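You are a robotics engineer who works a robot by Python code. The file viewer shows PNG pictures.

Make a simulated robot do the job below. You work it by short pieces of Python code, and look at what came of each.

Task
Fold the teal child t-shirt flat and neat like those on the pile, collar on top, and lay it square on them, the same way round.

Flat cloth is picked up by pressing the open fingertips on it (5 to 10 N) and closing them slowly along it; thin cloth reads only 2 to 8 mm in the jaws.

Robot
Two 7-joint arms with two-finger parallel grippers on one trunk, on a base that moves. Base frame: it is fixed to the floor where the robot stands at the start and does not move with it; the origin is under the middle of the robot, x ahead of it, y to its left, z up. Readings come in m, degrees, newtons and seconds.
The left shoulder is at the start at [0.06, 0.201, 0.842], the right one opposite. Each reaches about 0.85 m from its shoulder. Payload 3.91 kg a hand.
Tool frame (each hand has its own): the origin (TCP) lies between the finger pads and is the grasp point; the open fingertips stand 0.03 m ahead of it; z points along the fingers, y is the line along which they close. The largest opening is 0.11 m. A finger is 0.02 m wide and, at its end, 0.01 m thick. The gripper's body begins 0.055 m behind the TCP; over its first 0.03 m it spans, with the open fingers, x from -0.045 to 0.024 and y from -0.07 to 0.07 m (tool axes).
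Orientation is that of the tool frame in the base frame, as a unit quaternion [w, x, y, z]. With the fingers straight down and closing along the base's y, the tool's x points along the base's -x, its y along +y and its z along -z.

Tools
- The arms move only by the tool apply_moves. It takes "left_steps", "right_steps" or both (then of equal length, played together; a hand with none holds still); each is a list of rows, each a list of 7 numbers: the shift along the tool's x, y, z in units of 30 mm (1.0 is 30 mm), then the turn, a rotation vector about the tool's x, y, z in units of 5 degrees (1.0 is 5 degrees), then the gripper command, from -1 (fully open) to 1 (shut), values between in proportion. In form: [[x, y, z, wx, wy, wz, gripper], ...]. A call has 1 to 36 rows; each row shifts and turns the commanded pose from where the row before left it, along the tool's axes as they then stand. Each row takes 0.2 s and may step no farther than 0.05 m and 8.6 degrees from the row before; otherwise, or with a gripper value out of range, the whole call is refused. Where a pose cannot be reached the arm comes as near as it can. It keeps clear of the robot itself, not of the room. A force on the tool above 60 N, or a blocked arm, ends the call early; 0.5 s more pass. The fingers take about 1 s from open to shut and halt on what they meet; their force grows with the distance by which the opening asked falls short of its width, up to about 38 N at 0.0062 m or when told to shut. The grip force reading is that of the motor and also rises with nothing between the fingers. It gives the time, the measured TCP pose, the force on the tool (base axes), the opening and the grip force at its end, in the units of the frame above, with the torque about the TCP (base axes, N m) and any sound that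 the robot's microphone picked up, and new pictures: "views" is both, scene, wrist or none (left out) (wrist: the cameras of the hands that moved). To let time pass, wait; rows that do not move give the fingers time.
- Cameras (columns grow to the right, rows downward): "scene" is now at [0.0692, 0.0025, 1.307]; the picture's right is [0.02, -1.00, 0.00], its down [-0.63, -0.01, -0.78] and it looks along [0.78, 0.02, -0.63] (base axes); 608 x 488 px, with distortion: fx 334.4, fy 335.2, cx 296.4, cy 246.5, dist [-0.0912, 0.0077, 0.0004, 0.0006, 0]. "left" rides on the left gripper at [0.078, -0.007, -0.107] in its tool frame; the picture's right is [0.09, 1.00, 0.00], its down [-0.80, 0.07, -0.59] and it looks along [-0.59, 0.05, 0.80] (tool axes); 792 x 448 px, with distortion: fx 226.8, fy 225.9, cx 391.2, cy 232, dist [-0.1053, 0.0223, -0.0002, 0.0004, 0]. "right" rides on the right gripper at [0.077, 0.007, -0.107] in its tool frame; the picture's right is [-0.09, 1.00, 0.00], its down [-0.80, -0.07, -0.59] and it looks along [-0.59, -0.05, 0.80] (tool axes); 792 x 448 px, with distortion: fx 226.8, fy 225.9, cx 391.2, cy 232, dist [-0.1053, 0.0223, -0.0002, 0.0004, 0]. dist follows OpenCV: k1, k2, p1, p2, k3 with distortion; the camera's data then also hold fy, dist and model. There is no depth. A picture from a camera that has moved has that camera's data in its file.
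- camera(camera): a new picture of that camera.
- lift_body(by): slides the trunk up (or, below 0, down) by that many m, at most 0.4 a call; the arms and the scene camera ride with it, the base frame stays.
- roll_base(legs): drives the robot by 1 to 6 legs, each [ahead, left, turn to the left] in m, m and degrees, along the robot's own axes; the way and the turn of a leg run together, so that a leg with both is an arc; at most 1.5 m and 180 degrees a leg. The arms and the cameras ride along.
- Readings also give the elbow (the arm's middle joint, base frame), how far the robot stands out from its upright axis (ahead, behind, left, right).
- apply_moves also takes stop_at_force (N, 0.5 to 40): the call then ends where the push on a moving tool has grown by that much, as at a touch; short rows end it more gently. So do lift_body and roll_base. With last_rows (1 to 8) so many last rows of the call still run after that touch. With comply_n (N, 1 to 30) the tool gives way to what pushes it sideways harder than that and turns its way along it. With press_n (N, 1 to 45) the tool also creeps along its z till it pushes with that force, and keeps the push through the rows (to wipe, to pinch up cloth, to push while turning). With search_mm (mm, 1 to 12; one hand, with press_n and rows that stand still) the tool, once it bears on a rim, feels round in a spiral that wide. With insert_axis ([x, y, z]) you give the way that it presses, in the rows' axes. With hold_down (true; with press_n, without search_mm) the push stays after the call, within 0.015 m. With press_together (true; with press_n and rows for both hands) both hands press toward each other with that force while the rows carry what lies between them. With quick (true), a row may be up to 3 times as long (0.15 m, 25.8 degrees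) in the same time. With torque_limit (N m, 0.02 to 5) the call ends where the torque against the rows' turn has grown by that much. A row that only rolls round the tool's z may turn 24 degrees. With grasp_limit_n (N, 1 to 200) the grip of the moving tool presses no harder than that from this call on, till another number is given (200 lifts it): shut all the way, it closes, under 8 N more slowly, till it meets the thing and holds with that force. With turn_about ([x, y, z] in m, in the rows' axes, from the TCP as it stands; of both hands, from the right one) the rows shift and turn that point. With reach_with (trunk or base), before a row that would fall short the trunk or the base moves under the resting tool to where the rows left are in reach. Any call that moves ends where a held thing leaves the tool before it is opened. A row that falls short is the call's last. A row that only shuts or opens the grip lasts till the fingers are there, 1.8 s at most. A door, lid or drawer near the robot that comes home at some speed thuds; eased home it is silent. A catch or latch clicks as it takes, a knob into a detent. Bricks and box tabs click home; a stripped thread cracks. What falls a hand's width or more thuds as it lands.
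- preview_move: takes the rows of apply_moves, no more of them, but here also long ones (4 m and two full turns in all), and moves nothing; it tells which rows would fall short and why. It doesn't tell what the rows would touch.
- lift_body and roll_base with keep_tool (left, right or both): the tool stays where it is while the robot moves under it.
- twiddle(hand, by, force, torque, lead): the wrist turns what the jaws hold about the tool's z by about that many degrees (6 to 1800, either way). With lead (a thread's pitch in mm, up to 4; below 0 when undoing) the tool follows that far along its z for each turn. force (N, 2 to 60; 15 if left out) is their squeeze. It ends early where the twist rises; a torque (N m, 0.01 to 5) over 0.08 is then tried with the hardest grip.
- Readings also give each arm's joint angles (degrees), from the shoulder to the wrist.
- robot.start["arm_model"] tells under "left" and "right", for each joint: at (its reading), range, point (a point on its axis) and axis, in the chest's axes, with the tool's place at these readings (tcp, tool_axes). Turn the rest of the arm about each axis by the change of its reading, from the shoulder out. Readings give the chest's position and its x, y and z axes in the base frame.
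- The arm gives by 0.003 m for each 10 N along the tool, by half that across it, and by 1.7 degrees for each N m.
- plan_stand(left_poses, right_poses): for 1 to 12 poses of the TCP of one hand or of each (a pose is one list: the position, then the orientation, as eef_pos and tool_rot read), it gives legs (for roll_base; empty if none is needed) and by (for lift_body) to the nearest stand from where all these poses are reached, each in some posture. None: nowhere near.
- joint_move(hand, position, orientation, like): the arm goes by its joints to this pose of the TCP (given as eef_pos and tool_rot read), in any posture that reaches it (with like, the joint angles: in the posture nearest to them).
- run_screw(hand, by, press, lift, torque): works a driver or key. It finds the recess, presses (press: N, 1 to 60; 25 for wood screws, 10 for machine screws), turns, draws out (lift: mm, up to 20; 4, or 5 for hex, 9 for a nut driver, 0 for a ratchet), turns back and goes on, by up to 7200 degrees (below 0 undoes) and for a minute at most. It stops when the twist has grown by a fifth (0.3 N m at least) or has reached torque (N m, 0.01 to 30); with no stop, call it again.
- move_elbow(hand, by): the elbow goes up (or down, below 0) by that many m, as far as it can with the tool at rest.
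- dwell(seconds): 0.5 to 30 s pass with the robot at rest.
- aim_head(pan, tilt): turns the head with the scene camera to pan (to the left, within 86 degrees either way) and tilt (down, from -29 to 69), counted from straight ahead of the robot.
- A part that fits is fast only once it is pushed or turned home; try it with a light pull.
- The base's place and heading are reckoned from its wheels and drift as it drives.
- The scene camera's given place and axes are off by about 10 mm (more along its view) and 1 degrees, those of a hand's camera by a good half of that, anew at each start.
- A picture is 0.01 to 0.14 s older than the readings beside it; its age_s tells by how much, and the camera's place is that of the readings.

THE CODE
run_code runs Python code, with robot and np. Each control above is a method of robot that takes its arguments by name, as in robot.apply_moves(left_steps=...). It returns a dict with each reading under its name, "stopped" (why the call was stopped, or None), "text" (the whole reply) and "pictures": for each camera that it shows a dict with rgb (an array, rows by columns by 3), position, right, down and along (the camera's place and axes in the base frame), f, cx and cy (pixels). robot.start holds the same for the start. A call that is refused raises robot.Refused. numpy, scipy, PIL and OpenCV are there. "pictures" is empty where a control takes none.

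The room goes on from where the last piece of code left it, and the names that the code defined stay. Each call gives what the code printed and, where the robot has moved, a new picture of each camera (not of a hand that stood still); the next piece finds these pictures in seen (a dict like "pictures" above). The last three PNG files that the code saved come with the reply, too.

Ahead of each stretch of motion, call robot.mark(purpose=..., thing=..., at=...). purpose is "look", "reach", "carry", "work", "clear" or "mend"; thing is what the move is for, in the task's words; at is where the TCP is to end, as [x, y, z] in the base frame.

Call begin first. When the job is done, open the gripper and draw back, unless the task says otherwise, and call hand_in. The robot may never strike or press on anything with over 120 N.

Request:
begin()

```text
The code runs in /workdir/runs/start0.
t: 0.0
left_eef_pos: [0.3861, 0.2225, 1.0642]
left_tool_rot: [0.0, 0.0, 1.0, 0.0]
left_wrist_force: [0.0, 0.0, 0.0]
left_moment: [0.0, 0.0, 0.0]
left_opening: 0.11
left_gripper_force: 0.1
left_joint angles: [-15.9, 7.8, 6.6, 68.5, -20.7, 110.4, 16.4]
left_elbow: [0.104, 0.305, 1.161]
right_eef_pos: [0.3584, -0.1167, 1.0808]
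right_tool_rot: [-0.001, 0.0, 1.0, 0.0]
right_wrist_force: [0.0, 0.0, 0.0]
right_moment: [0.0, 0.0, 0.0]
right_opening: 0.11
right_gripper_force: 0.0
right_joint angles: [-29.7, 12.1, 10.8, 67.4, -18.9, 113.0, 34.9]
right_elbow: [0.122, -0.282, 1.165]
trunk travel left (down, up): [-0.286, 0.304]
robot x, y, heading: [-0.0003, 0.0032, -0.2]
stands out: [0.43, 0.29, 0.38, 0.36]
chest position: [0.0011, 0.0002, 0.8419]
chest axes: [[1.0, 0.0, -0.0013], [0.0, 1.0, -0.0002], [0.0013, 0.0002, 1.0]]
head pan, tilt: [1.3, 38.8]
at 0 s; pictures: scene, right, left
```

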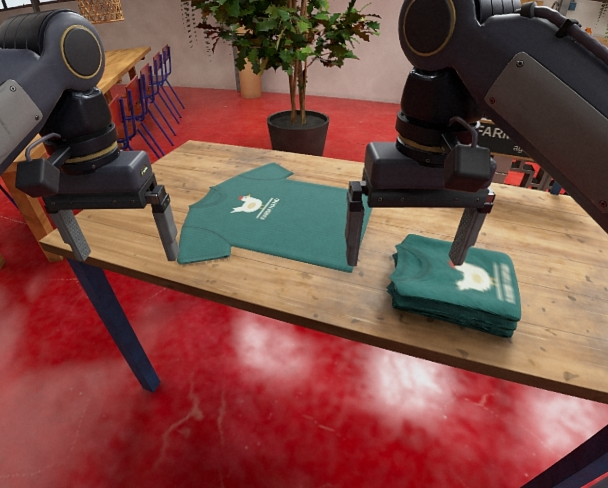

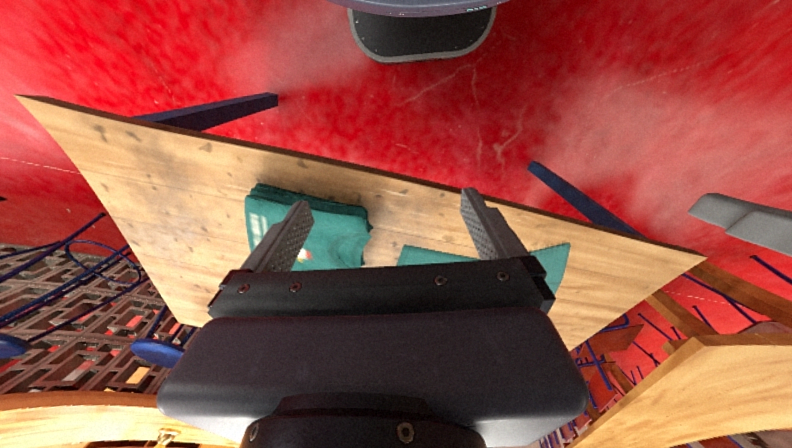

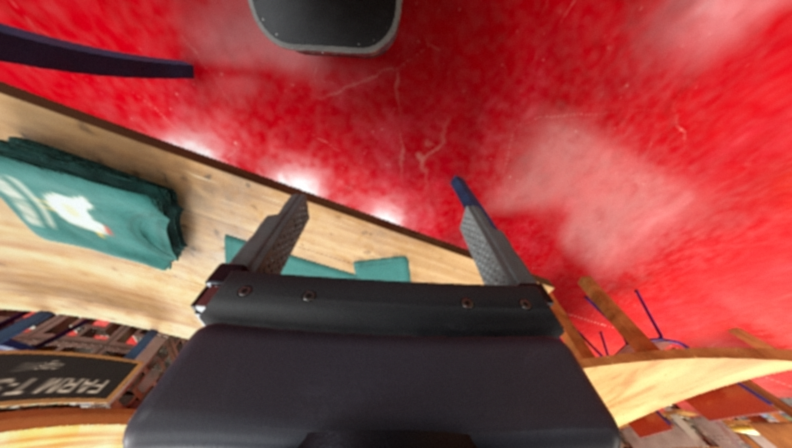

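```python
from PIL import Image
import cv2
S=robot.start
print(S.keys())
for k,v in S['pictures'].items():
    print(k,{a:(b if a!='rgb' else b.shape) for a,b in v.items()})
print(S['arm_model'])
im=S['pictures']['scene']['rgb']
Image.fromarray(im).crop((150,130,560,360)).resize((1640,920),Image.LANCZOS).save('a.png')
```

```text
dict_keys(['stopped', 'text', 't', 'left_eef_pos', 'left_tool_rot', 'left_wrist_force', 'left_moment', 'left_opening', 'left_gripper_force', 'left_joint angles', 'left_elbow', 'right_eef_pos', 'right_tool_rot', 'right_wrist_force', 'right_moment', 'right_opening', 'right_gripper_force', 'right_joint angles', 'right_elbow', 'trunk travel left (down, up)', 'robot x, y, heading', 'stands out', 'chest position', 'chest axes', 'head pan, tilt', 'pictures', 'arm_model'])
scene {'position': array([0.0692, 0.0025, 1.307 ]), 'right': array([ 2.220e-02, -9.998e-01,  2.000e-04]), 'down': array([-0.6277, -0.0141, -0.7783]), 'along': array([ 0.7781,  0.0172, -0.6279]), 'f': 334.4, 'cx': 296.4, 'cy': 246.5, 'fy': 335.2, 'dist': array([-0.0912,  0.0077,  0.0004,  0.0006,  0.    ]), 'model': 'radial', 'age_s': 0.097, 'rgb': (488, 608, 3)}
right {'position': array([ 0.2812, -0.1095,  1.1876]), 'right': array([ 0.0855,  0.9963, -0.0012]), 'down': array([ 0.8033, -0.0682,  0.5918]), 'along': array([ 0.5895, -0.0515, -0.8062]), 'f': 226.8, 'cx': 391.2, 'cy': 232.0, 'fy': 225.9, 'dist': array([-0.1053,  0.0223, -0.0002,  0.0004,  0.    ]), 'model': 'radial', 'age_s': 0.089, 'rgb': (448, 792, 3)}
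left {'position': array([0.3077, 0.2155, 1.1707]), 'right': array([-9.04e-02,  9.96e-01, -5.00e-04]), 'down': array([0.8019, 0.0731, 0.5931]), 'along': array([ 0.5906,  0.0531, -0.8052]), 'f': 226.8, 'cx': 391.2, 'cy': 232.0, 'fy': 225.9, 'dist': array([-0.1053,  0.0223, -0.0002,  0.0004,  0.    ]), 'model': 'radial', 'age_s': 0.113, 'rgb': (448, 792, 3)}
{'left': {'at': [-15.91, 7.76, 6.58, 68.54, -20.72, 110.36, 16.37], 'range': [[-129.0, 129.0], [-84.0, 118.0], [-147.0, 147.0], [2.0, 152.0], [-164.0, 164.0], [-115.0, 115.0], [-172.0, 172.0]], 'point': [[0.0591, 0.1461, -0.1509], [0.0589, 0.2012, 0.0003], [0.072, 0.2321, 0.096], [0.1024, 0.3043, 0.3193], [0.1921, 0.278, 0.3543], [0.3828, 0.2221, 0.4286], [0.383, 0.2221, 0.3586]], 'axis': [[-0.0012, 0.3427, 0.9395], [0.2745, 0.9035, -0.3292], [-0.1286, -0.3048, -0.9437], [0.3819, 0.863, -0.3308], [-0.8989, 0.2635, -0.3502], [0.2811, 0.9597, 0.0006], [-0.0026, 0.0001, 1.0]], 'slides': [False, False, False, False, False, False, False], 'tcp': [0.3833, 0.222, 0.2236], 'tool_axes': [[-1.0, -0.0008, -0.0026], [-0.0008, 1.0, -0.0001], [0.0026, -0.0001, -1.0]]}, 'right': {'at': [-29.73, 12.14, 10.8, 67.36, -18.92, 113.01, 34.94], 'range': [[-129.0, 129.0], [-84.0, 118.0], [-147.0, 147.0], [2.0, 152.0], [-164.0, 164.0], [-115.0, 115.0], [-172.0, 172.0]], 'point': [[0.0591, -0.1464, -0.1509], [0.0589, -0.2016, 0.0003], [0.0773, -0.2257, 0.097], [0.1202, -0.2818, 0.3228], [0.1955, -0.2291, 0.3619], [0.3554, -0.1171, 0.4449], [0.3555, -0.1171, 0.3749]], 'axis': [[0.0012, 0.3431, -0.9393], [-0.4963, 0.8157, 0.2973], [0.1815, -0.2374, 0.9543], [-0.6466, 0.7024, 0.2977], [0.7537, 0.5279, 0.3914], [-0.5734, 0.8193, -0.0008], [0.0009, -0.0003, -1.0]], 'slides': [False, False, False, False, False, False, False], 'tcp': [0.3556, -0.1172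, 0.2399], 'tool_axes': [[-1.0, -0.0009, -0.0009], [-0.0009, 1.0, -0.0003], [0.0009, -0.0003, -1.0]]}}
at 0 s; pictures: a.png
```

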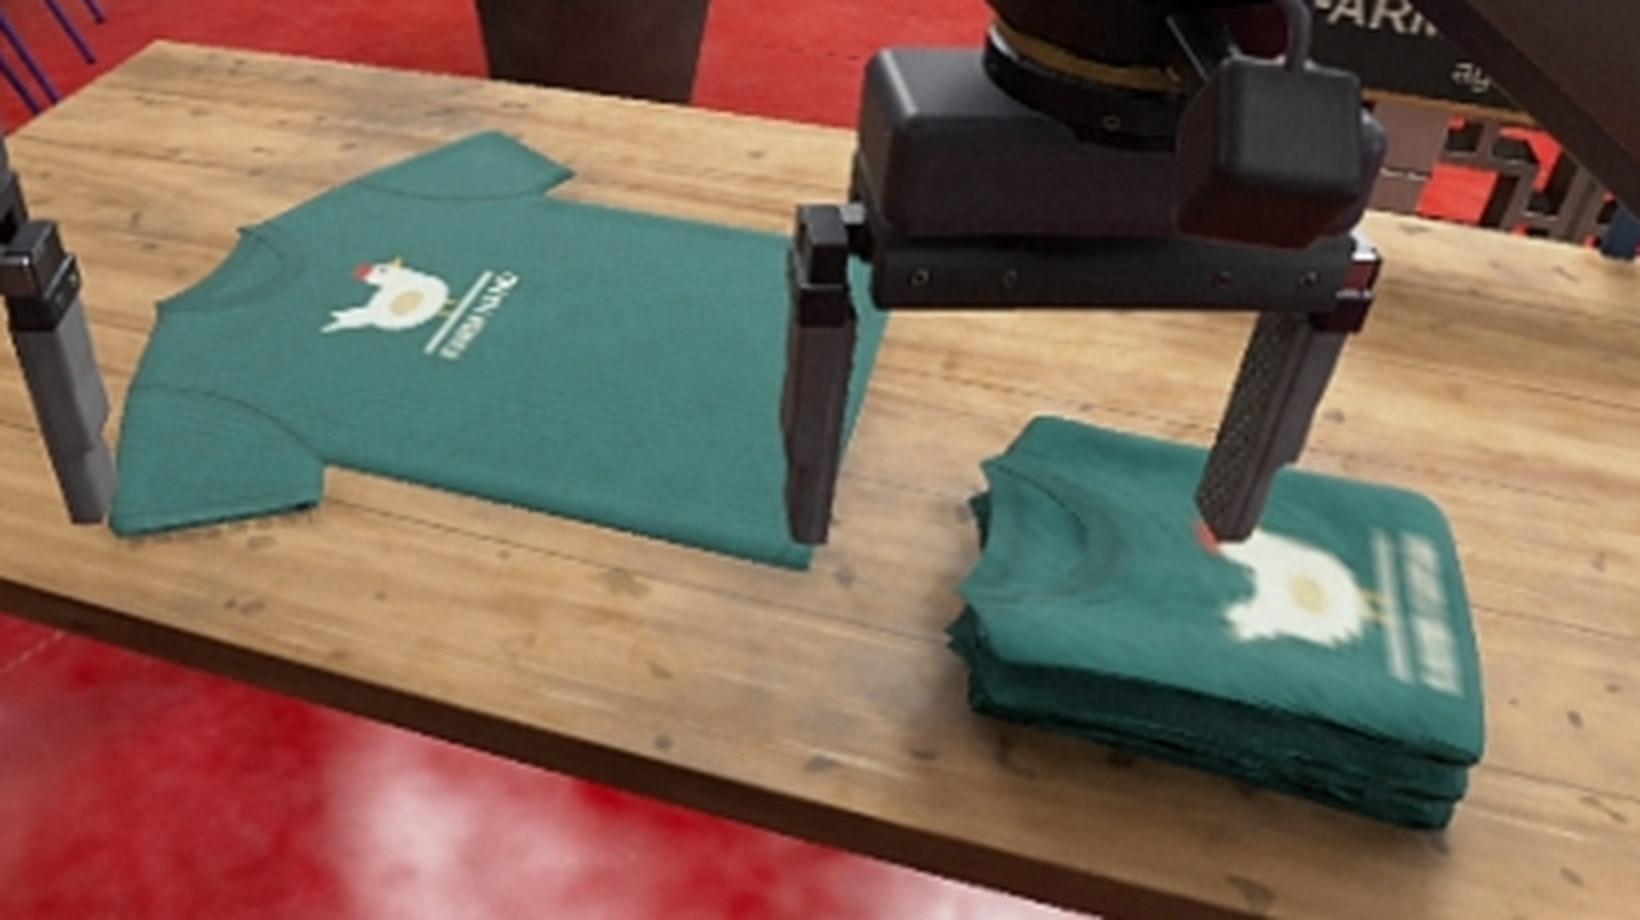

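```python
def ray(c,u,v):
    K=np.array([[c['f'],0,c['cx']],[0,c['fy'],c['cy']],[0,0,1]])
    x0=(u-c['cx'])/c['f']; y0=(v-c['cy'])/c['fy']
    k1,k2,p1,p2,k3=c['dist']
    x,y=x0,y0
    for _ in range(100):
        r2=x*x+y*y; rad=1+k1*r2+k2*r2*r2+k3*r2**3
        dx=2*p1*x*y+p2*(r2+2*x*x); dy=p1*(r2+2*y*y)+2*p2*x*y
        x=(x0-dx)/rad; y=(y0-dy)/rad
    d=x*np.array(c['right'])+y*np.array(c['down'])+np.array(c['along'])
    return np.array(c['position']),d/np.linalg.norm(d)
def onz(c,u,v,z):
    p,d=ray(c,u,v); return p+d*(z-p[2])/d[2]
def proj(c,P):
    P=np.asarray(P,float); d=P-np.array(c['position'])
    X=d@np.array(c['right']);Y=d@np.array(c['down']);Z=d@np.array(c['along'])
    x=X/Z;y=Y/Z;k1,k2,p1,p2,k3=c['dist']
    r2=x*x+y*y; rad=1+k1*r2+k2*r2*r2+k3*r2**3
    xd=x*rad+2*p1*x*y+p2*(r2+2*x*x); yd=y*rad+p1*(r2+2*y*y)+2*p2*x*y
    return np.stack([c['cx']+c['f']*xd,c['cy']+c['fy']*yd],-1)
def tri(obs):
    A=np.zeros((3,3));b=np.zeros(3);R=[]
    for c,u,v in obs:
        p,d=ray(c,u,v);M=np.eye(3)-np.outer(d,d);A+=M;b+=M@p;R.append((p,M))
    X=np.linalg.solve(A,b)
    return X,[round(float(np.linalg.norm(M@(X-p))),4) for p,M in R]
def crop(c,box,s,name):
    im=Image.fromarray(c['rgb']).crop(box); im.resize((im.width*s,im.height*s),Image.LANCZOS).save(name)
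P0=S['pictures']
crop(P0['right'],(220,160,720,300),3,'a.png')
crop(P0['left'],(0,120,560,300),3,'b.png')
crop(P0['scene'],(20,130,320,330),5,'c.png')
```

```text
at 0 s; pictures: a.png, b.png, c.png
```

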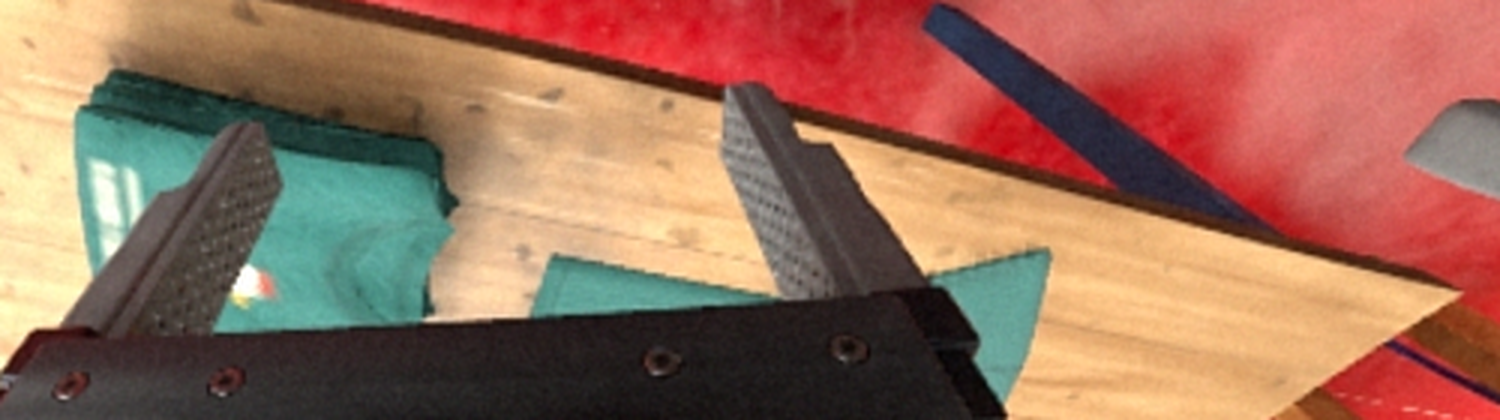

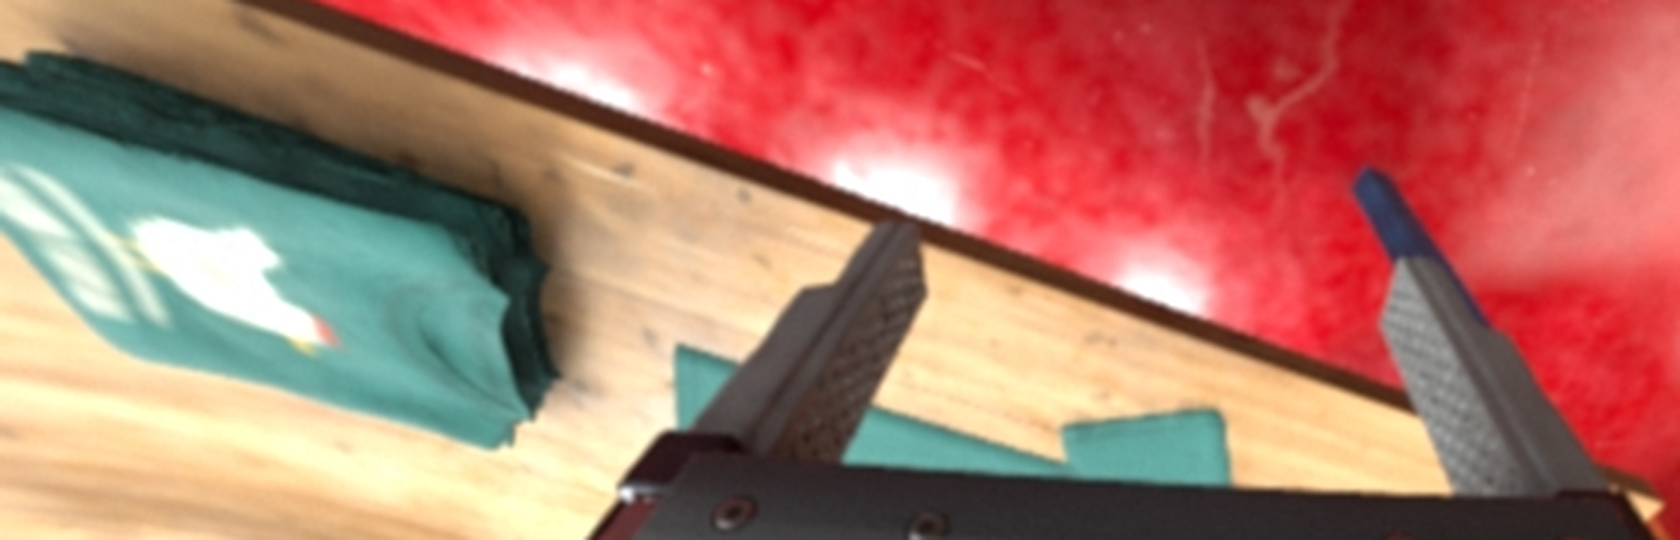

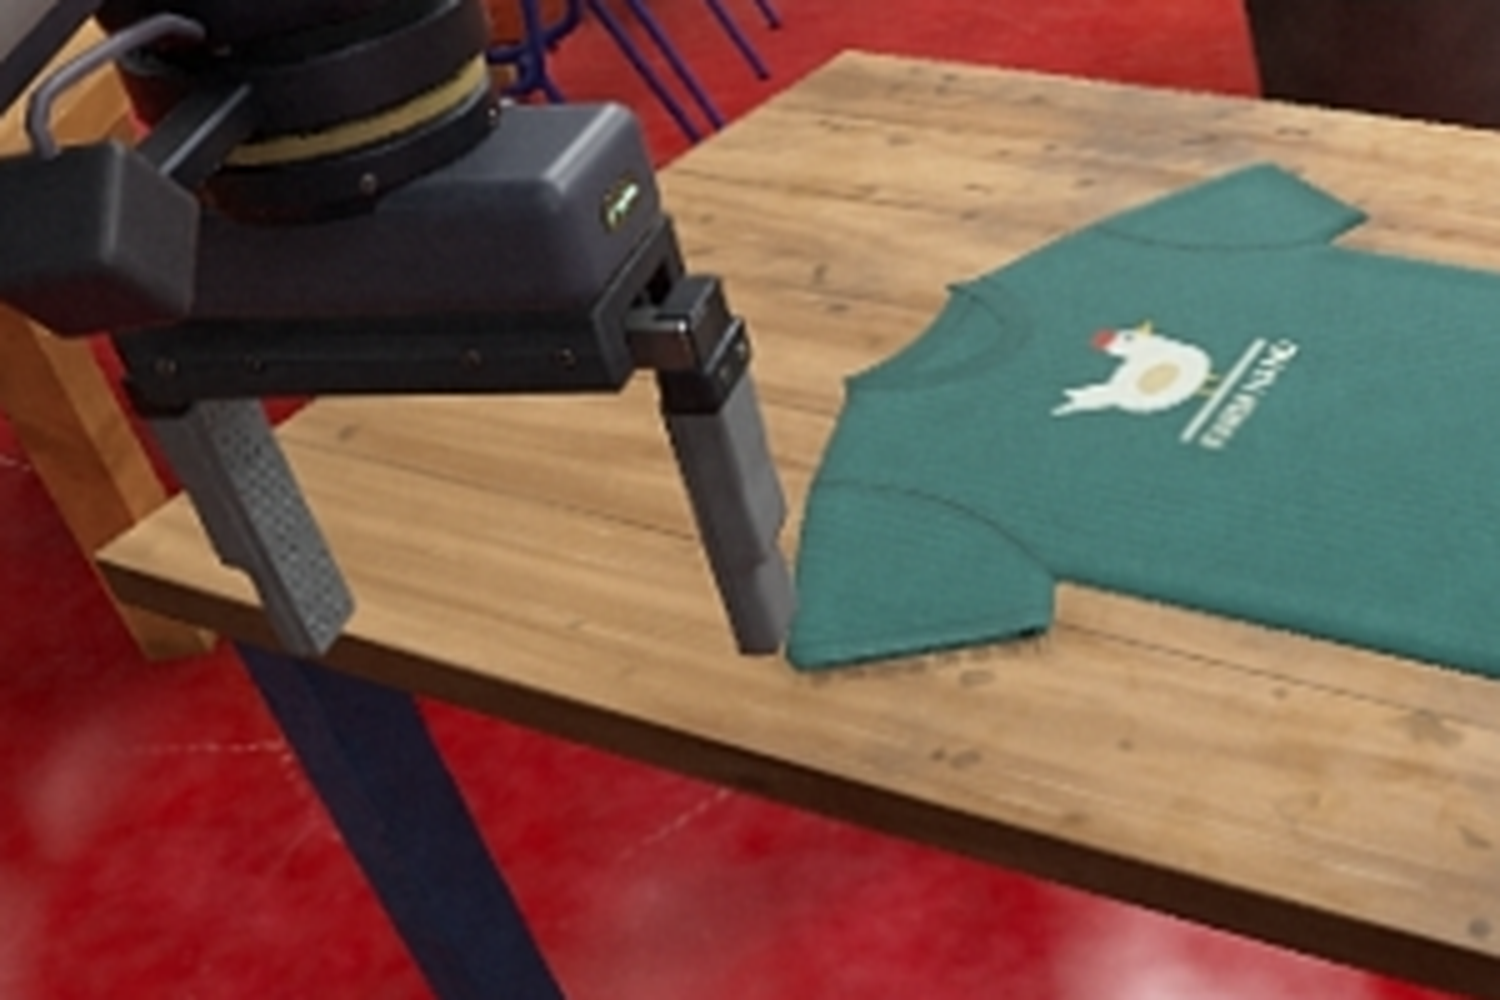

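```python
sc,rc,lc=P0['scene'],P0['right'],P0['left']
def cp(box,s,x,y): return (box[0]+(x+.5)/s-.5, box[1]+(y+.5)/s-.5)
A=lambda x,y:cp((150,130),4,x,y); R_=lambda x,y:cp((220,160),3,x,y); L_=lambda x,y:cp((0,120),3,x,y); C_=lambda x,y:cp((20,130),5,x,y)
print('hem',tri([(sc,*A(808,570)),(rc,*R_(552,254)),(lc,*L_(677,344))]))
print('hem LR',tri([(rc,*R_(552,254)),(lc,*L_(677,344))]))
print('sleeve',tri([(sc,*C_(790,668)),(rc,*R_(1050,247)),(lc,*L_(1222,408))]))
print('sleeve LR',tri([(rc,*R_(1050,247)),(lc,*L_(1222,408))]))
print('tablecorner',tri([(sc,*C_(95,556)),(rc,*R_(1462,292)),(lc,*L_(1665,510))]))
print('knot',tri([(sc,*A(663,742)),(rc,*R_(667,105)),(lc,*L_(744,195))]))
print('pile top corner',tri([(sc,*A(1482,757)),(rc,*R_(78,108))]))
print('pile bot corner',tri([(sc,*A(1448,828)),(rc,*R_(113,70)),(lc,*L_(28,53))]))
print('comb',tri([(sc,*A(1205,535)),(rc,*R_(266,285)),(lc,*L_(325,332))]))
```

```text
hem (array([ 0.60486734, -0.1083296 ,  0.80551204]), [0.0018, 0.0068, 0.007])
hem LR (array([ 0.60560396, -0.1096316 ,  0.80487833]), [0.0068, 0.0068])
sleeve (array([0.63279921, 0.28311601, 0.80080154]), [0.0058, 0.0039, 0.0067])
sleeve LR (array([0.63269982, 0.27948033, 0.80270953]), [0.0045, 0.0045])
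tablecorner (array([0.72322124, 0.69989395, 0.79669197]), [0.0094, 0.0014, 0.0107])
knot (array([ 0.48928572, -0.02816613,  0.80034521]), [0.0035, 0.0047, 0.0059])
pile top corner (array([ 0.41938223, -0.36205547,  0.87331734]), [0.0047, 0.0047])
pile bot corner (array([ 0.42644645, -0.37287194,  0.81919138]), [0.0053, 0.0082, 0.0081])
comb (array([ 0.5709652 , -0.29928789,  0.86210885]), [0.0015, 0.0079, 0.0065])
at 0 s; pictures: none, as the robot has not moved
```

```python
def topview(c,z,xr=(0.25,1.45),yr=(-0.75,0.8),res=0.001,name=None,grid=0.1):
    xs=np.arange(xr[1],xr[0],-res); ys=np.arange(yr[1],yr[0],-res)
    X,Y=np.meshgrid(xs,ys,indexing='ij')
    Pw=np.stack([X,Y,np.full_like(X,z)],-1)
    uv=proj(c,Pw).astype(np.float32)
    out=cv2.remap(c['rgb'],uv[...,0],uv[...,1],cv2.INTER_CUBIC)
    Z=(Pw-np.array(c['position']))@np.array(c['along']); out[Z<0.02]=0
    out=np.ascontiguousarray(out)
    if grid:
        ov=out.copy()
        for x in np.arange(np.ceil(xr[0]/grid)*grid,xr[1],grid):
            r=int(round((xr[1]-x)/res)); cv2.line(ov,(0,r),(out.shape[1],r),(255,255,255),1); cv2.putText(out,'%.2f'%x,(2,r-2),0,0.5,(255,255,0),1); cv2.putText(ov,'%.2f'%x,(2,r-2),0,0.5,(255,255,0),1)
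        for y in np.arange(np.ceil(yr[0]/grid)*grid,yr[1],grid):
            q=int(round((yr[1]-y)/res)); cv2.line(ov,(q,0),(q,out.shape[0]),(255,255,255),1); cv2.putText(out,'%.2f'%y,(q+2,14),0,0.5,(255,255,0),1); cv2.putText(ov,'%.2f'%y,(q+2,14),0,0.5,(255,255,0),1)
        out=cv2.addWeighted(out,0.7,ov,0.3,0)
    if name: Image.fromarray(out).save(name)
    return out
topview(sc,0.802,name='a.png');
pts={'hem_near':A(808,570),'sleeveN_top':C_(790,668),'sleeveN_bot':C_(1052,630),'armpitN':C_(1056,580),'shoulderN':C_(812,483),'neckN':C_(845,380),'neckF':C_(948,287),'shoulderF':C_(1092,228),'sleeveF_top':C_(1268,163),'sleeveF_bot':C_(1368,217),'armpitF':C_(1332,245),'hemmid':A(886,315),'sideF':A(795,238)}
for k,v in pts.items(): print(k,onz(sc,*v,0.803).round(3))
for k,v in {'NR':A(1482,757),'NL':A(985,660),'FL':A(1035,415),'FR':A(1440,495),'neckN':A(958,592),'neckF':A(982,462)}.items(): print('pile',k,onz(sc,*v,0.87).round(3))
```

```text
hem_near [ 0.607 -0.107  0.803]
sleeveN_top [0.627 0.287 0.803]
sleeveN_bot [0.657 0.17  0.803]
armpitN [0.694 0.175 0.803]
shoulderN [0.772 0.319 0.803]
neckN [0.873 0.329 0.803]
neckF [0.982 0.295 0.803]
shoulderF [1.062 0.217 0.803]
sleeveF_top [1.163 0.109 0.803]
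sleeveF_bot [1.081 0.036 0.803]
armpitF [1.041 0.058 0.803]
hemmid [ 0.869 -0.19   0.803]
sideF [ 0.977 -0.137  0.803]
pile NR [ 0.424 -0.371  0.87 ]
pile NL [ 0.479 -0.166  0.87 ]
pile FL [ 0.662 -0.232  0.87 ]
pile FR [ 0.598 -0.435  0.87 ]
pile neckN [ 0.522 -0.162  0.87 ]
pile neckF [ 0.62  -0.193  0.87 ]
at 0 s; pictures: a.png
```

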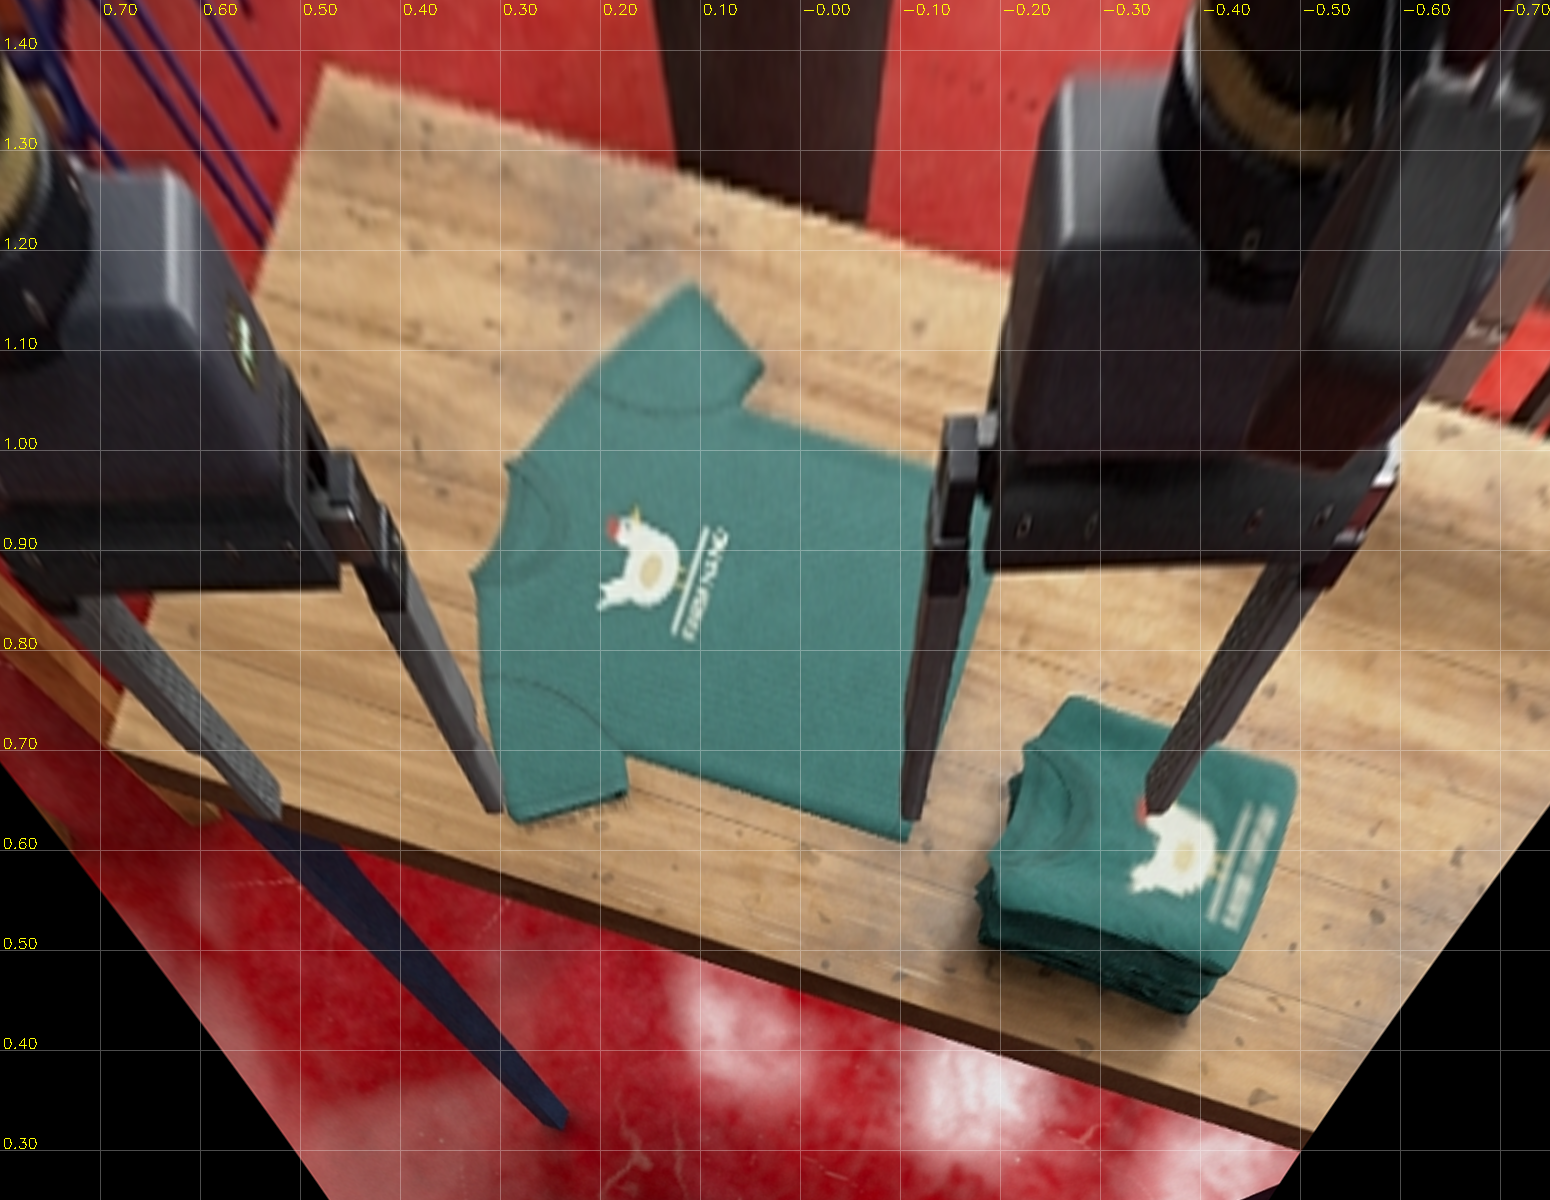

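```python
from scipy.spatial.transform import Rotation as Rot, Slerp
from scipy.optimize import least_squares
for z in (0.02,0.15,0.3): print('base front',onz(rc,420,62,z).round(3),onz(lc,330,54,z).round(3))
for z in (0.5,0.7,0.9): print('trunk',onz(rc,420,15,z).round(3))
print('legs', onz(sc,152,390,0).round(3), onz(rc,535,163,0).round(3), onz(rc,277,100,0).round(3))
AM=S['arm_model']
def fk(h,q):
    m=AM[h]; Rm=np.eye(3); t=np.zeros(3); pts=[]
    for i in range(7):
        p=np.array(m['point'][i]); a=np.array(m['axis'][i]); a=a/np.linalg.norm(a)
        pts.append(Rm@p+t)
        Ri=Rot.from_rotvec(a*np.radians(q[i]-m['at'][i])).as_matrix()
        t=Rm@(p-Ri@p)+t; Rm=Rm@Ri
    return Rm@np.array(m['tcp'])+t, Rm@np.array(m['tool_axes']).T, np.array(pts)
def ik(h,p,Rt,q0=None,w=0.002):
    m=AM[h]; rg=np.array(m['range']); q0=np.array(m['at'] if q0 is None else q0,float)
    def f(q):
        pp,RR,_=fk(h,q)
        return np.r_[(pp-p)*100,Rot.from_matrix(RR@Rt.T).as_rotvec()*30,(q-q0)*w]
    r=least_squares(f,np.clip(q0,rg[:,0]+3.1,rg[:,1]-3.1),bounds=(rg[:,0]+3,rg[:,1]-3))
    pp,RR,pts=fk(h,r.x)
    return r.x,np.linalg.norm(pp-p),np.degrees(Rot.from_matrix(RR@Rt.T).magnitude()),pts
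TH=np.radians(18.0)
EV=np.array([np.cos(TH),-np.sin(TH),0]); EU=np.array([np.sin(TH),np.cos(TH),0]); EZ=np.array([0,0,1.])
TB=np.stack([EV,EU,EZ],1)   # table frame (v,u,z) -> base
def W(v,u,z): return TB@np.array([v,u,z])
def T(p): return TB.T@np.asarray(p)
R0=np.diag([-1.,1,-1])
def Rtab(yaw,tv=0,tu=0):
    # tv: fingers lean to point toward +v ; tu: fingers lean to point toward +u
    return Rot.from_euler('x',tu,degrees=True).as_matrix()@Rot.from_euler('y',-tv,degrees=True).as_matrix()@Rot.from_euler('z',yaw,degrees=True).as_matrix()@R0
print(Rtab(90,30)[:,2],Rtab(0,0,30)[:,2],Rtab(90)[:,0])
ZT=0.802
for bv,cz in ((0.13,1.04),(0.13,1.12),(0.18,1.04),(0.18,1.12)):
    print('stand',bv,cz)
    for h,u,yaw in (('left',0.54,90),('right',0.107,-90)):
        q=None
        for v,dz,tv in ((0.69,0,0),(0.77,0.22,10),(0.6,0.08,30),(0.5,0,45),(0.695,0,0),(0.51,0.21,0),(0.64,0.13,-20),(0.695,0,-35)):
            Rt=Rtab(yaw,tv); tip=np.array([v-bv,u-0.325,ZT+dz-cz]); p=tip-0.03*Rt[:,2]
            q,e,a,pts=ik(h,p,Rt,q)
            print(' ',h,v,dz,tv,q.round(0),round(e,3),round(a,1),'elbow',(pts[3]+[0,0,cz]).round(2))
```

```text
base front [0.243 0.016 0.02 ] [ 0.253 -0.047  0.02 ]
base front [0.248 0.002 0.15 ] [ 0.259 -0.017  0.15 ]
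base front [ 0.252 -0.014  0.3  ] [0.266 0.017 0.3  ]
trunk [ 0.163 -0.033  0.5  ]
trunk [ 0.197 -0.055  0.7  ]
trunk [ 0.232 -0.078  0.9  ]
legs [ 0.727  0.618 -0.   ] [0.744 0.647 0.   ] [ 0.326 -0.66   0.   ]
[ 0.5        0.        -0.8660254] [ 0.         0.5       -0.8660254] [-2.22044605e-16 -1.00000000e+00  0.00000000e+00]
stand 0.13 1.04
  left 0.69 0 0 [-11.  54. -21.  79.  -4.  48.  91.] 0.0 0.0 elbow [0.33 0.22 1.24]
  left 0.77 0.22 10 [-16.  45. -22.  53.  -5.  74.  91.] 0.0 0.0 elbow [0.29 0.22 1.29]
  left 0.6 0.08 30 [-35.  28. -42. 126.  -5.   1.  92.] 0.0 0.0 elbow [0.19 0.22 1.35]
  left 0.5 0 45 [-25.  58. -40. 149. -10. -65. 103.] 0.012 0.6 elbow [0.32 0.15 1.25]
  left 0.695 0 0 [-13.  55. -25.  78.   0.  49.  88.] 0.0 0.0 elbow [0.33 0.21 1.24]
  left 0.51 0.21 0 [-28.   8. -20. 108. -18.  68. 106.] 0.0 0.0 elbow [0.1  0.29 1.36]
  left 0.64 0.13 -20 [-11.  47. -15.  67.  -9.  88.  94.] 0.0 0.0 elbow [0.3  0.24 1.27]
  left 0.695 0 -35 [  1.  85. -13.  17.  -7. 112.  90.] 0.0 0.0 elbow [0.4  0.21 1.07]
  right 0.69 0 0 [ -9.  54. -19.  79.  -7.  48.  93.] 0.0 0.0 elbow [ 0.33 -0.23  1.24]
  right 0.77 0.22 10 [-15.  45. -19.  53.  -7.  74.  92.] 0.0 0.0 elbow [ 0.29 -0.23  1.29]
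  right 0.6 0.08 30 [-35.  28. -41. 126.  -7.   2.  94.] 0.0 0.0 elbow [ 0.19 -0.22  1.35]
  right 0.5 0 45 [-17.  53. -32. 149.  -8. -63.  94.] 0.012 0.6 elbow [ 0.32 -0.2   1.26]
  right 0.695 0 0 [-12.  55. -24.  78.  -1.  49.  89.] 0.0 0.0 elbow [ 0.33 -0.21  1.24]
  right 0.51 0.21 0 [-27.   8. -19. 108. -19.  68. 106.] 0.0 0.0 elbow [ 0.1  -0.3   1.36]
  right 0.64 0.13 -20 [-10.  47. -14.  67.  -9.  88.  94.] 0.0 0.0 elbow [ 0.3  -0.24  1.27]
  right 0.695 0 -35 [  1.  85. -14.  17.  -7. 112.  89.] 0.0 0.0 elbow [ 0.4  -0.22  1.06]
stand 0.13 1.12
  left 0.69 0 0 [ -9.  64. -23.  77.   1.  40.  88.] 0.0 0.0 elbow [0.36 0.21 1.28]
  left 0.77 0.22 10 [-16.  49. -25.  62.  -2.  61.  89.] 0.0 0.0 elbow [0.3  0.21 1.35]
  left 0.6 0.08 30 [-20.  41. -29. 126.  -1. -14.  88.] 0.0 0.0 elbow [0.27 0.22 1.39]
  left 0.5 0 45 [ -4.  72. -23. 142.  -4. -79.  90.] 0.0 0.0 elbow [0.38 0.21 1.23]
  left 0.695 0 0 [ -8.  64. -21.  76.  -2.  41.  89.] 0.0 0.0 elbow [0.36 0.21 1.27]
  left 0.51 0.21 0 [-25.  16. -23. 116. -18.  52. 104.] 0.0 0.0 elbow [0.14 0.28 1.44]
  left 0.64 0.13 -20 [ -8.  54. -16.  70.  -8.  77.  93.] 0.0 0.0 elbow [0.33 0.23 1.32]
  left 0.695 0 -35 [  4.  98. -14.   5.  -7. 111.  89.] 0.003 0.3 elbow [0.39 0.21 1.07]
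  right 0.69 0 0 [ -7.  63. -20.  77.  -4.  40.  90.] 0.0 0.0 elbow [ 0.36 -0.22  1.28]
  right 0.77 0.22 10 [-14.  48. -21.  62.  -5.  61.  91.] 0.0 0.0 elbow [ 0.3  -0.22  1.35]
  right 0.6 0.08 30 [-19.  41. -29. 126.  -2. -14.  89.] 0.0 0.0 elbow [ 0.27 -0.22  1.39]
  right 0.5 0 45 [ -4.  72. -24. 142.  -5. -79.  90.] 0.0 0.0 elbow [ 0.38 -0.22  1.23]
  right 0.695 0 0 [ -7.  64. -21.  76.  -2.  41.  89.] 0.0 0.0 elbow [ 0.36 -0.22  1.27]
  right 0.51 0.21 0 [-24.  16. -22. 116. -18.  52. 104.] 0.0 0.0 elbow [ 0.14 -0.28  1.44]
  right 0.64 0.13 -20 [ -8.  54. -15.  70.  -8.  77.  93.] 0.0 0.0 elbow [ 0.33 -0.23  1.32]
  right 0.695 0 -35 [  5.  98. -14.   5.  -7. 111.  89.] 0.003 0.3 elbow [ 0.39 -0.21  1.07]
stand 0.18 1.04
  left 0.69 0 0 [-16.  49. -26.  92.  -2.  41.  89.] 0.0 0.0 elbow [0.3  0.21 1.27]
  left 0.77 0.22 10 [-23.  37. -27.  69.  -4.  67.  91.] 0.0 0.0 elbow [0.24 0.22 1.32]
  left 0.6 0.08 30 [-44.  25. -50. 135.  -3.  -3.  90.] 0.0 0.0 elbow [0.16 0.22 1.36]
  left 0.5 0 45 [-34.  80. -53. 149. -15. -79. 126.] 0.054 1.8 elbow [0.34 0.05 1.16]
  left 0.695 0 0 [-15.  50. -25.  91.  -2.  42.  89.] 0.0 0.0 elbow [0.31 0.21 1.27]
  left 0.51 0.21 0 [-26.  -0. -14. 117. -21.  69. 111.] 0.0 0.0 elbow [0.06 0.32 1.36]
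  left 0.64 0.13 -20 [-10.  39. -11.  81. -12.  82.  98.] 0.0 0.0 elbow [0.27 0.26 1.3 ]
  left 0.695 0 -35 [ -1.  71. -10.  49. -10.  96.  93.] 0.0 0.0 elbow [0.38 0.23 1.15]
  right 0.69 0 0 [-13.  48. -23.  92.  -5.  41.  92.] 0.0 0.0 elbow [ 0.3  -0.22  1.27]
  right 0.77 0.22 10 [-20.  36. -23.  69.  -7.  68.  93.] 0.0 0.0 elbow [ 0.24 -0.23  1.32]
  right 0.6 0.08 30 [-43.  24. -50. 135.  -5.  -3.  91.] 0.0 0.0 elbow [ 0.16 -0.22  1.36]
  right 0.5 0 45 [ -9.  60. -32. 149. -12. -72.  94.] 0.054 1.9 elbow [ 0.35 -0.22  1.22]
  right 0.695 0 0 [-14.  49. -23.  91.  -4.  42.  91.] 0.0 0.0 elbow [ 0.31 -0.22  1.27]
  right 0.51 0.21 0 [-24.  -0. -12. 117. -21.  69. 110.] 0.0 0.0 elbow [ 0.06 -0.32  1.36]
  right 0.64 0.13 -20 [ -9.  39. -10.  81. -13.  82.  98.] 0.0 0.0 elbow [ 0.27 -0.26  1.3 ]
  right 0.695 0 -35 [ -1.  71.  -9.  48. -11.  96.  93.] 0.0 0.0 elbow [ 0.38 -0.24  1.15]
stand 0.18 1.12
  left 0.69 0 0 [-13.  60. -27.  90.   6.  32.  84.] 0.0 0.0 elbow [0.34 0.2  1.3 ]
  left 0.77 0.22 10 [-23.  42. -32.  77.   1.  55.  88.] 0.0 0.0 elbow [0.27 0.21 1.39]
  left 0.6 0.08 30 [-21.  39. -30. 136.  -1. -22.  87.] 0.0 0.0 elbow [0.26 0.22 1.39]
  left 0.5 0 45 [  0.  81. -23. 148.  -5. -95.  89.] 0.0 0.0 elbow [0.39 0.22 1.17]
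  left 0.695 0 0 [-10.  59. -22.  89.  -2.  33.  90.] 0.0 0.0 elbow [0.35 0.21 1.3 ]
  left 0.51 0.21 0 [-24.   8. -19. 125. -23.  51. 110.] 0.0 0.0 elbow [0.1  0.3  1.44]
  left 0.64 0.13 -20 [ -8.  46. -12.  84. -11.  70.  97.] 0.0 0.0 elbow [0.3  0.25 1.35]
  left 0.695 0 -35 [  1.  81. -11.  43.  -9.  91.  92.] 0.0 0.0 elbow [0.39 0.23 1.17]
  right 0.69 0 0 [-11.  59. -24.  90.   1.  32.  88.] 0.0 0.0 elbow [ 0.34 -0.21  1.3 ]
  right 0.77 0.22 10 [-20.  41. -27.  77.  -3.  55.  90.] 0.0 0.0 elbow [ 0.27 -0.22  1.39]
  right 0.6 0.08 30 [-21.  39. -31. 136.  -2. -21.  88.] 0.0 0.0 elbow [ 0.26 -0.22  1.39]
  right 0.5 0 45 [  1.  81. -24. 148.  -6. -95.  88.] 0.0 0.0 elbow [ 0.39 -0.23  1.17]
  right 0.695 0 0 [ -9.  59. -22.  89.  -3.  33.  90.] 0.0 0.0 elbow [ 0.35 -0.22  1.3 ]
  right 0.51 0.21 0 [-23.   8. -19. 125. -23.  52. 110.] 0.0 0.0 elbow [ 0.1  -0.3   1.44]
  right 0.64 0.13 -20 [ -7.  46. -12.  84. -12.  71.  97.] 0.0 0.0 elbow [ 0.3  -0.25  1.35]
  right 0.695 0 -35 [  2.  80. -11.  43. -10.  91.  92.] 0.0 0.0 elbow [ 0.39 -0.23  1.17]
at 0 s; pictures: none, as the robot has not moved
```

```python
robot.mark(purpose='reach',thing='teal child t-shirt',at=[0.68,0.36,1.31])
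r=robot.lift_body(by=0.25); print(r['stopped'],r['chest position'])
r=robot.roll_base(legs=[[0.200,0.296,-17.8]]); print(r['text'])
r=robot.aim_head(pan=0,tilt=55); print(r['text'])
LAST=r
```

```text
None [0.0015, 0.0002, 1.0922]
t: 6.2
left_eef_pos: [0.6753, 0.3459, 1.3138]
left_tool_rot: [-0.001, 0.155, 0.988, -0.001]
left_wrist_force: [0.0, 0.5, 0.3]
left_moment: [-0.05, -0.01, 0.0]
left_opening: 0.11
left_gripper_force: 0.0
left_joint angles: [-16.0, 7.7, 6.4, 68.7, -20.7, 110.3, 16.4]
left_elbow: [0.431, 0.51, 1.411]
right_eef_pos: [0.5449, 0.0313, 1.3307]
right_tool_rot: [-0.002, 0.155, 0.988, -0.001]
right_wrist_force: [0.3, 0.2, -0.1]
right_moment: [-0.01, 0.04, -0.01]
right_opening: 0.11
right_gripper_force: 0.1
right_joint angles: [-29.7, 12.2, 10.8, 67.4, -18.9, 113.0, 34.9]
right_elbow: [0.269, -0.053, 1.415]
trunk travel left (down, up): [-0.536, 0.054]
robot x, y, heading: [0.2417, 0.2505, -17.7]
stands out: [0.43, 0.29, 0.38, 0.36]
chest position: [0.2407, 0.2523, 1.0922]
chest axes: [[0.9517, -0.307, -0.0015], [0.307, 0.9517, -0.0004], [0.0016, 0.0, 1.0]]
head pan, tilt: [1.3, 38.8]
t: 7.4
left_eef_pos: [0.6748, 0.3456, 1.3141]
left_tool_rot: [-0.001, 0.155, 0.988, 0.0]
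left_wrist_force: [-0.4, 0.4, 0.4]
left_moment: [-0.05, -0.07, 0.0]
left_opening: 0.11
left_gripper_force: 0.2
left_joint angles: [-16.0, 7.7, 6.4, 68.7, -20.7, 110.3, 16.4]
left_elbow: [0.431, 0.51, 1.411]
right_eef_pos: [0.5444, 0.0311, 1.3309]
right_tool_rot: [-0.002, 0.155, 0.988, -0.001]
right_wrist_force: [0.0, -0.1, -0.3]
right_moment: [0.02, 0.01, -0.01]
right_opening: 0.11
right_gripper_force: 0.0
right_joint angles: [-29.7, 12.1, 10.8, 67.4, -18.9, 113.0, 34.9]
right_elbow: [0.268, -0.053, 1.415]
trunk travel left (down, up): [-0.536, 0.054]
robot x, y, heading: [0.2418, 0.2505, -17.7]
stands out: [0.43, 0.29, 0.38, 0.36]
chest position: [0.2405, 0.2522, 1.0922]
chest axes: [[0.9517, -0.307, -0.0013], [0.307, 0.9517, -0.0002], [0.0013, -0.0002, 1.0]]
head pan, tilt: [-0.1, 55.0]
at 7 s; pictures: scene, right, left
```

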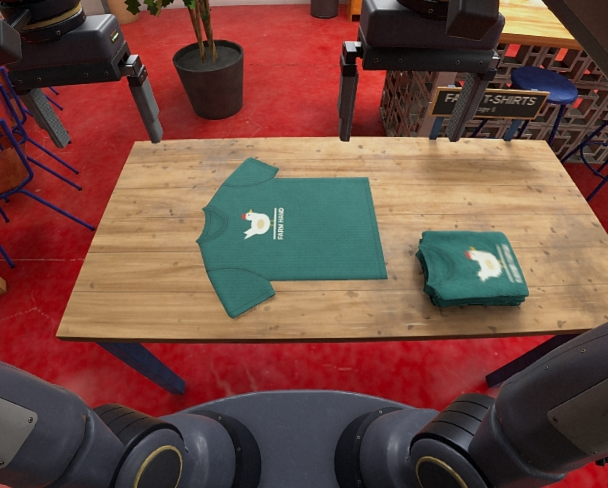

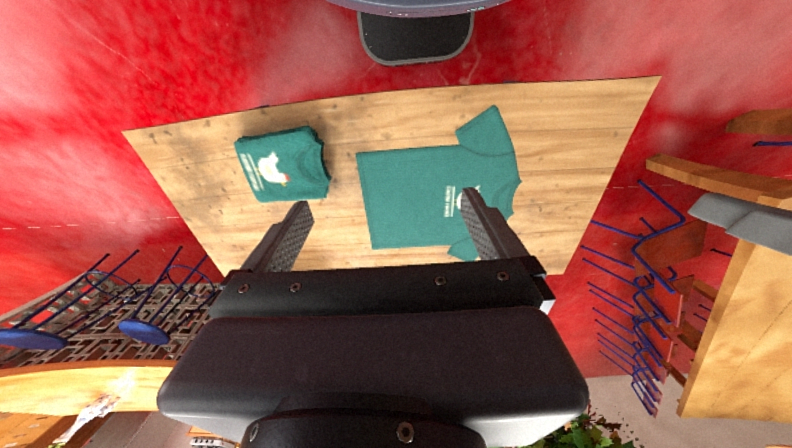

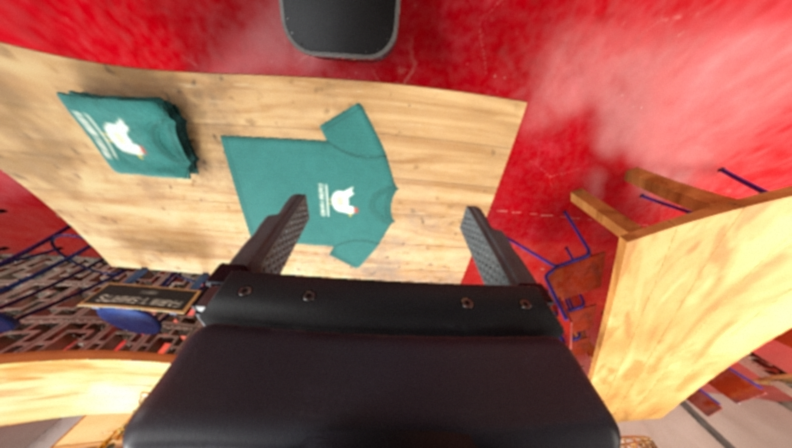

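```python
P1=dict(seen)
def tv(c,z,vr=(0.40,1.15),ur=(-0.35,0.70),res=0.0007,name=None,grid=0.05,marks=()):
    vs=np.arange(vr[1],vr[0],-res); us=np.arange(ur[1],ur[0],-res)
    V,U=np.meshgrid(vs,us,indexing='ij')
    Pw=V[...,None]*EV+U[...,None]*EU+z*EZ
    uv=proj(c,Pw).astype(np.float32)
    out=cv2.remap(c['rgb'],uv[...,0],uv[...,1],cv2.INTER_CUBIC)
    Z=(Pw-np.array(c['position']))@np.array(c['along']); out[Z<0.02]=0
    out=np.ascontiguousarray(out)
    if grid:
        ov=out.copy()
        for x in np.arange(np.ceil(vr[0]/grid)*grid,vr[1],grid):
            r=int(round((vr[1]-x)/res)); cv2.line(ov,(0,r),(out.shape[1],r),(255,255,255),1)
            for o in (out,ov): cv2.putText(o,'%.2f'%x,(2,r-2),0,0.5,(0,0,255),1)
        for y in np.arange(np.ceil(ur[0]/grid)*grid,ur[1],grid):
            q=int(round((ur[1]-y)/res)); cv2.line(ov,(q,0),(q,out.shape[0]),(255,255,255),1)
            for o in (out,ov): cv2.putText(o,'%.2f'%y,(q+2,14),0,0.5,(0,0,255),1)
        out=cv2.addWeighted(out,0.75,ov,0.25,0)
    for v,u in marks: cv2.drawMarker(out,(int(round((ur[1]-u)/res)),int(round((vr[1]-v)/res))),(255,0,0),cv2.MARKER_CROSS,12,1)
    if name: Image.fromarray(out).save(name)
    return out
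tv(P1['scene'],0.803,name='a.png'); tv(P1['right'],0.803,name='b.png')
crop(P1['scene'],(180,140,550,330),4,'c.png')
```

```text
at 7 s; pictures: a.png, b.png, c.png
```

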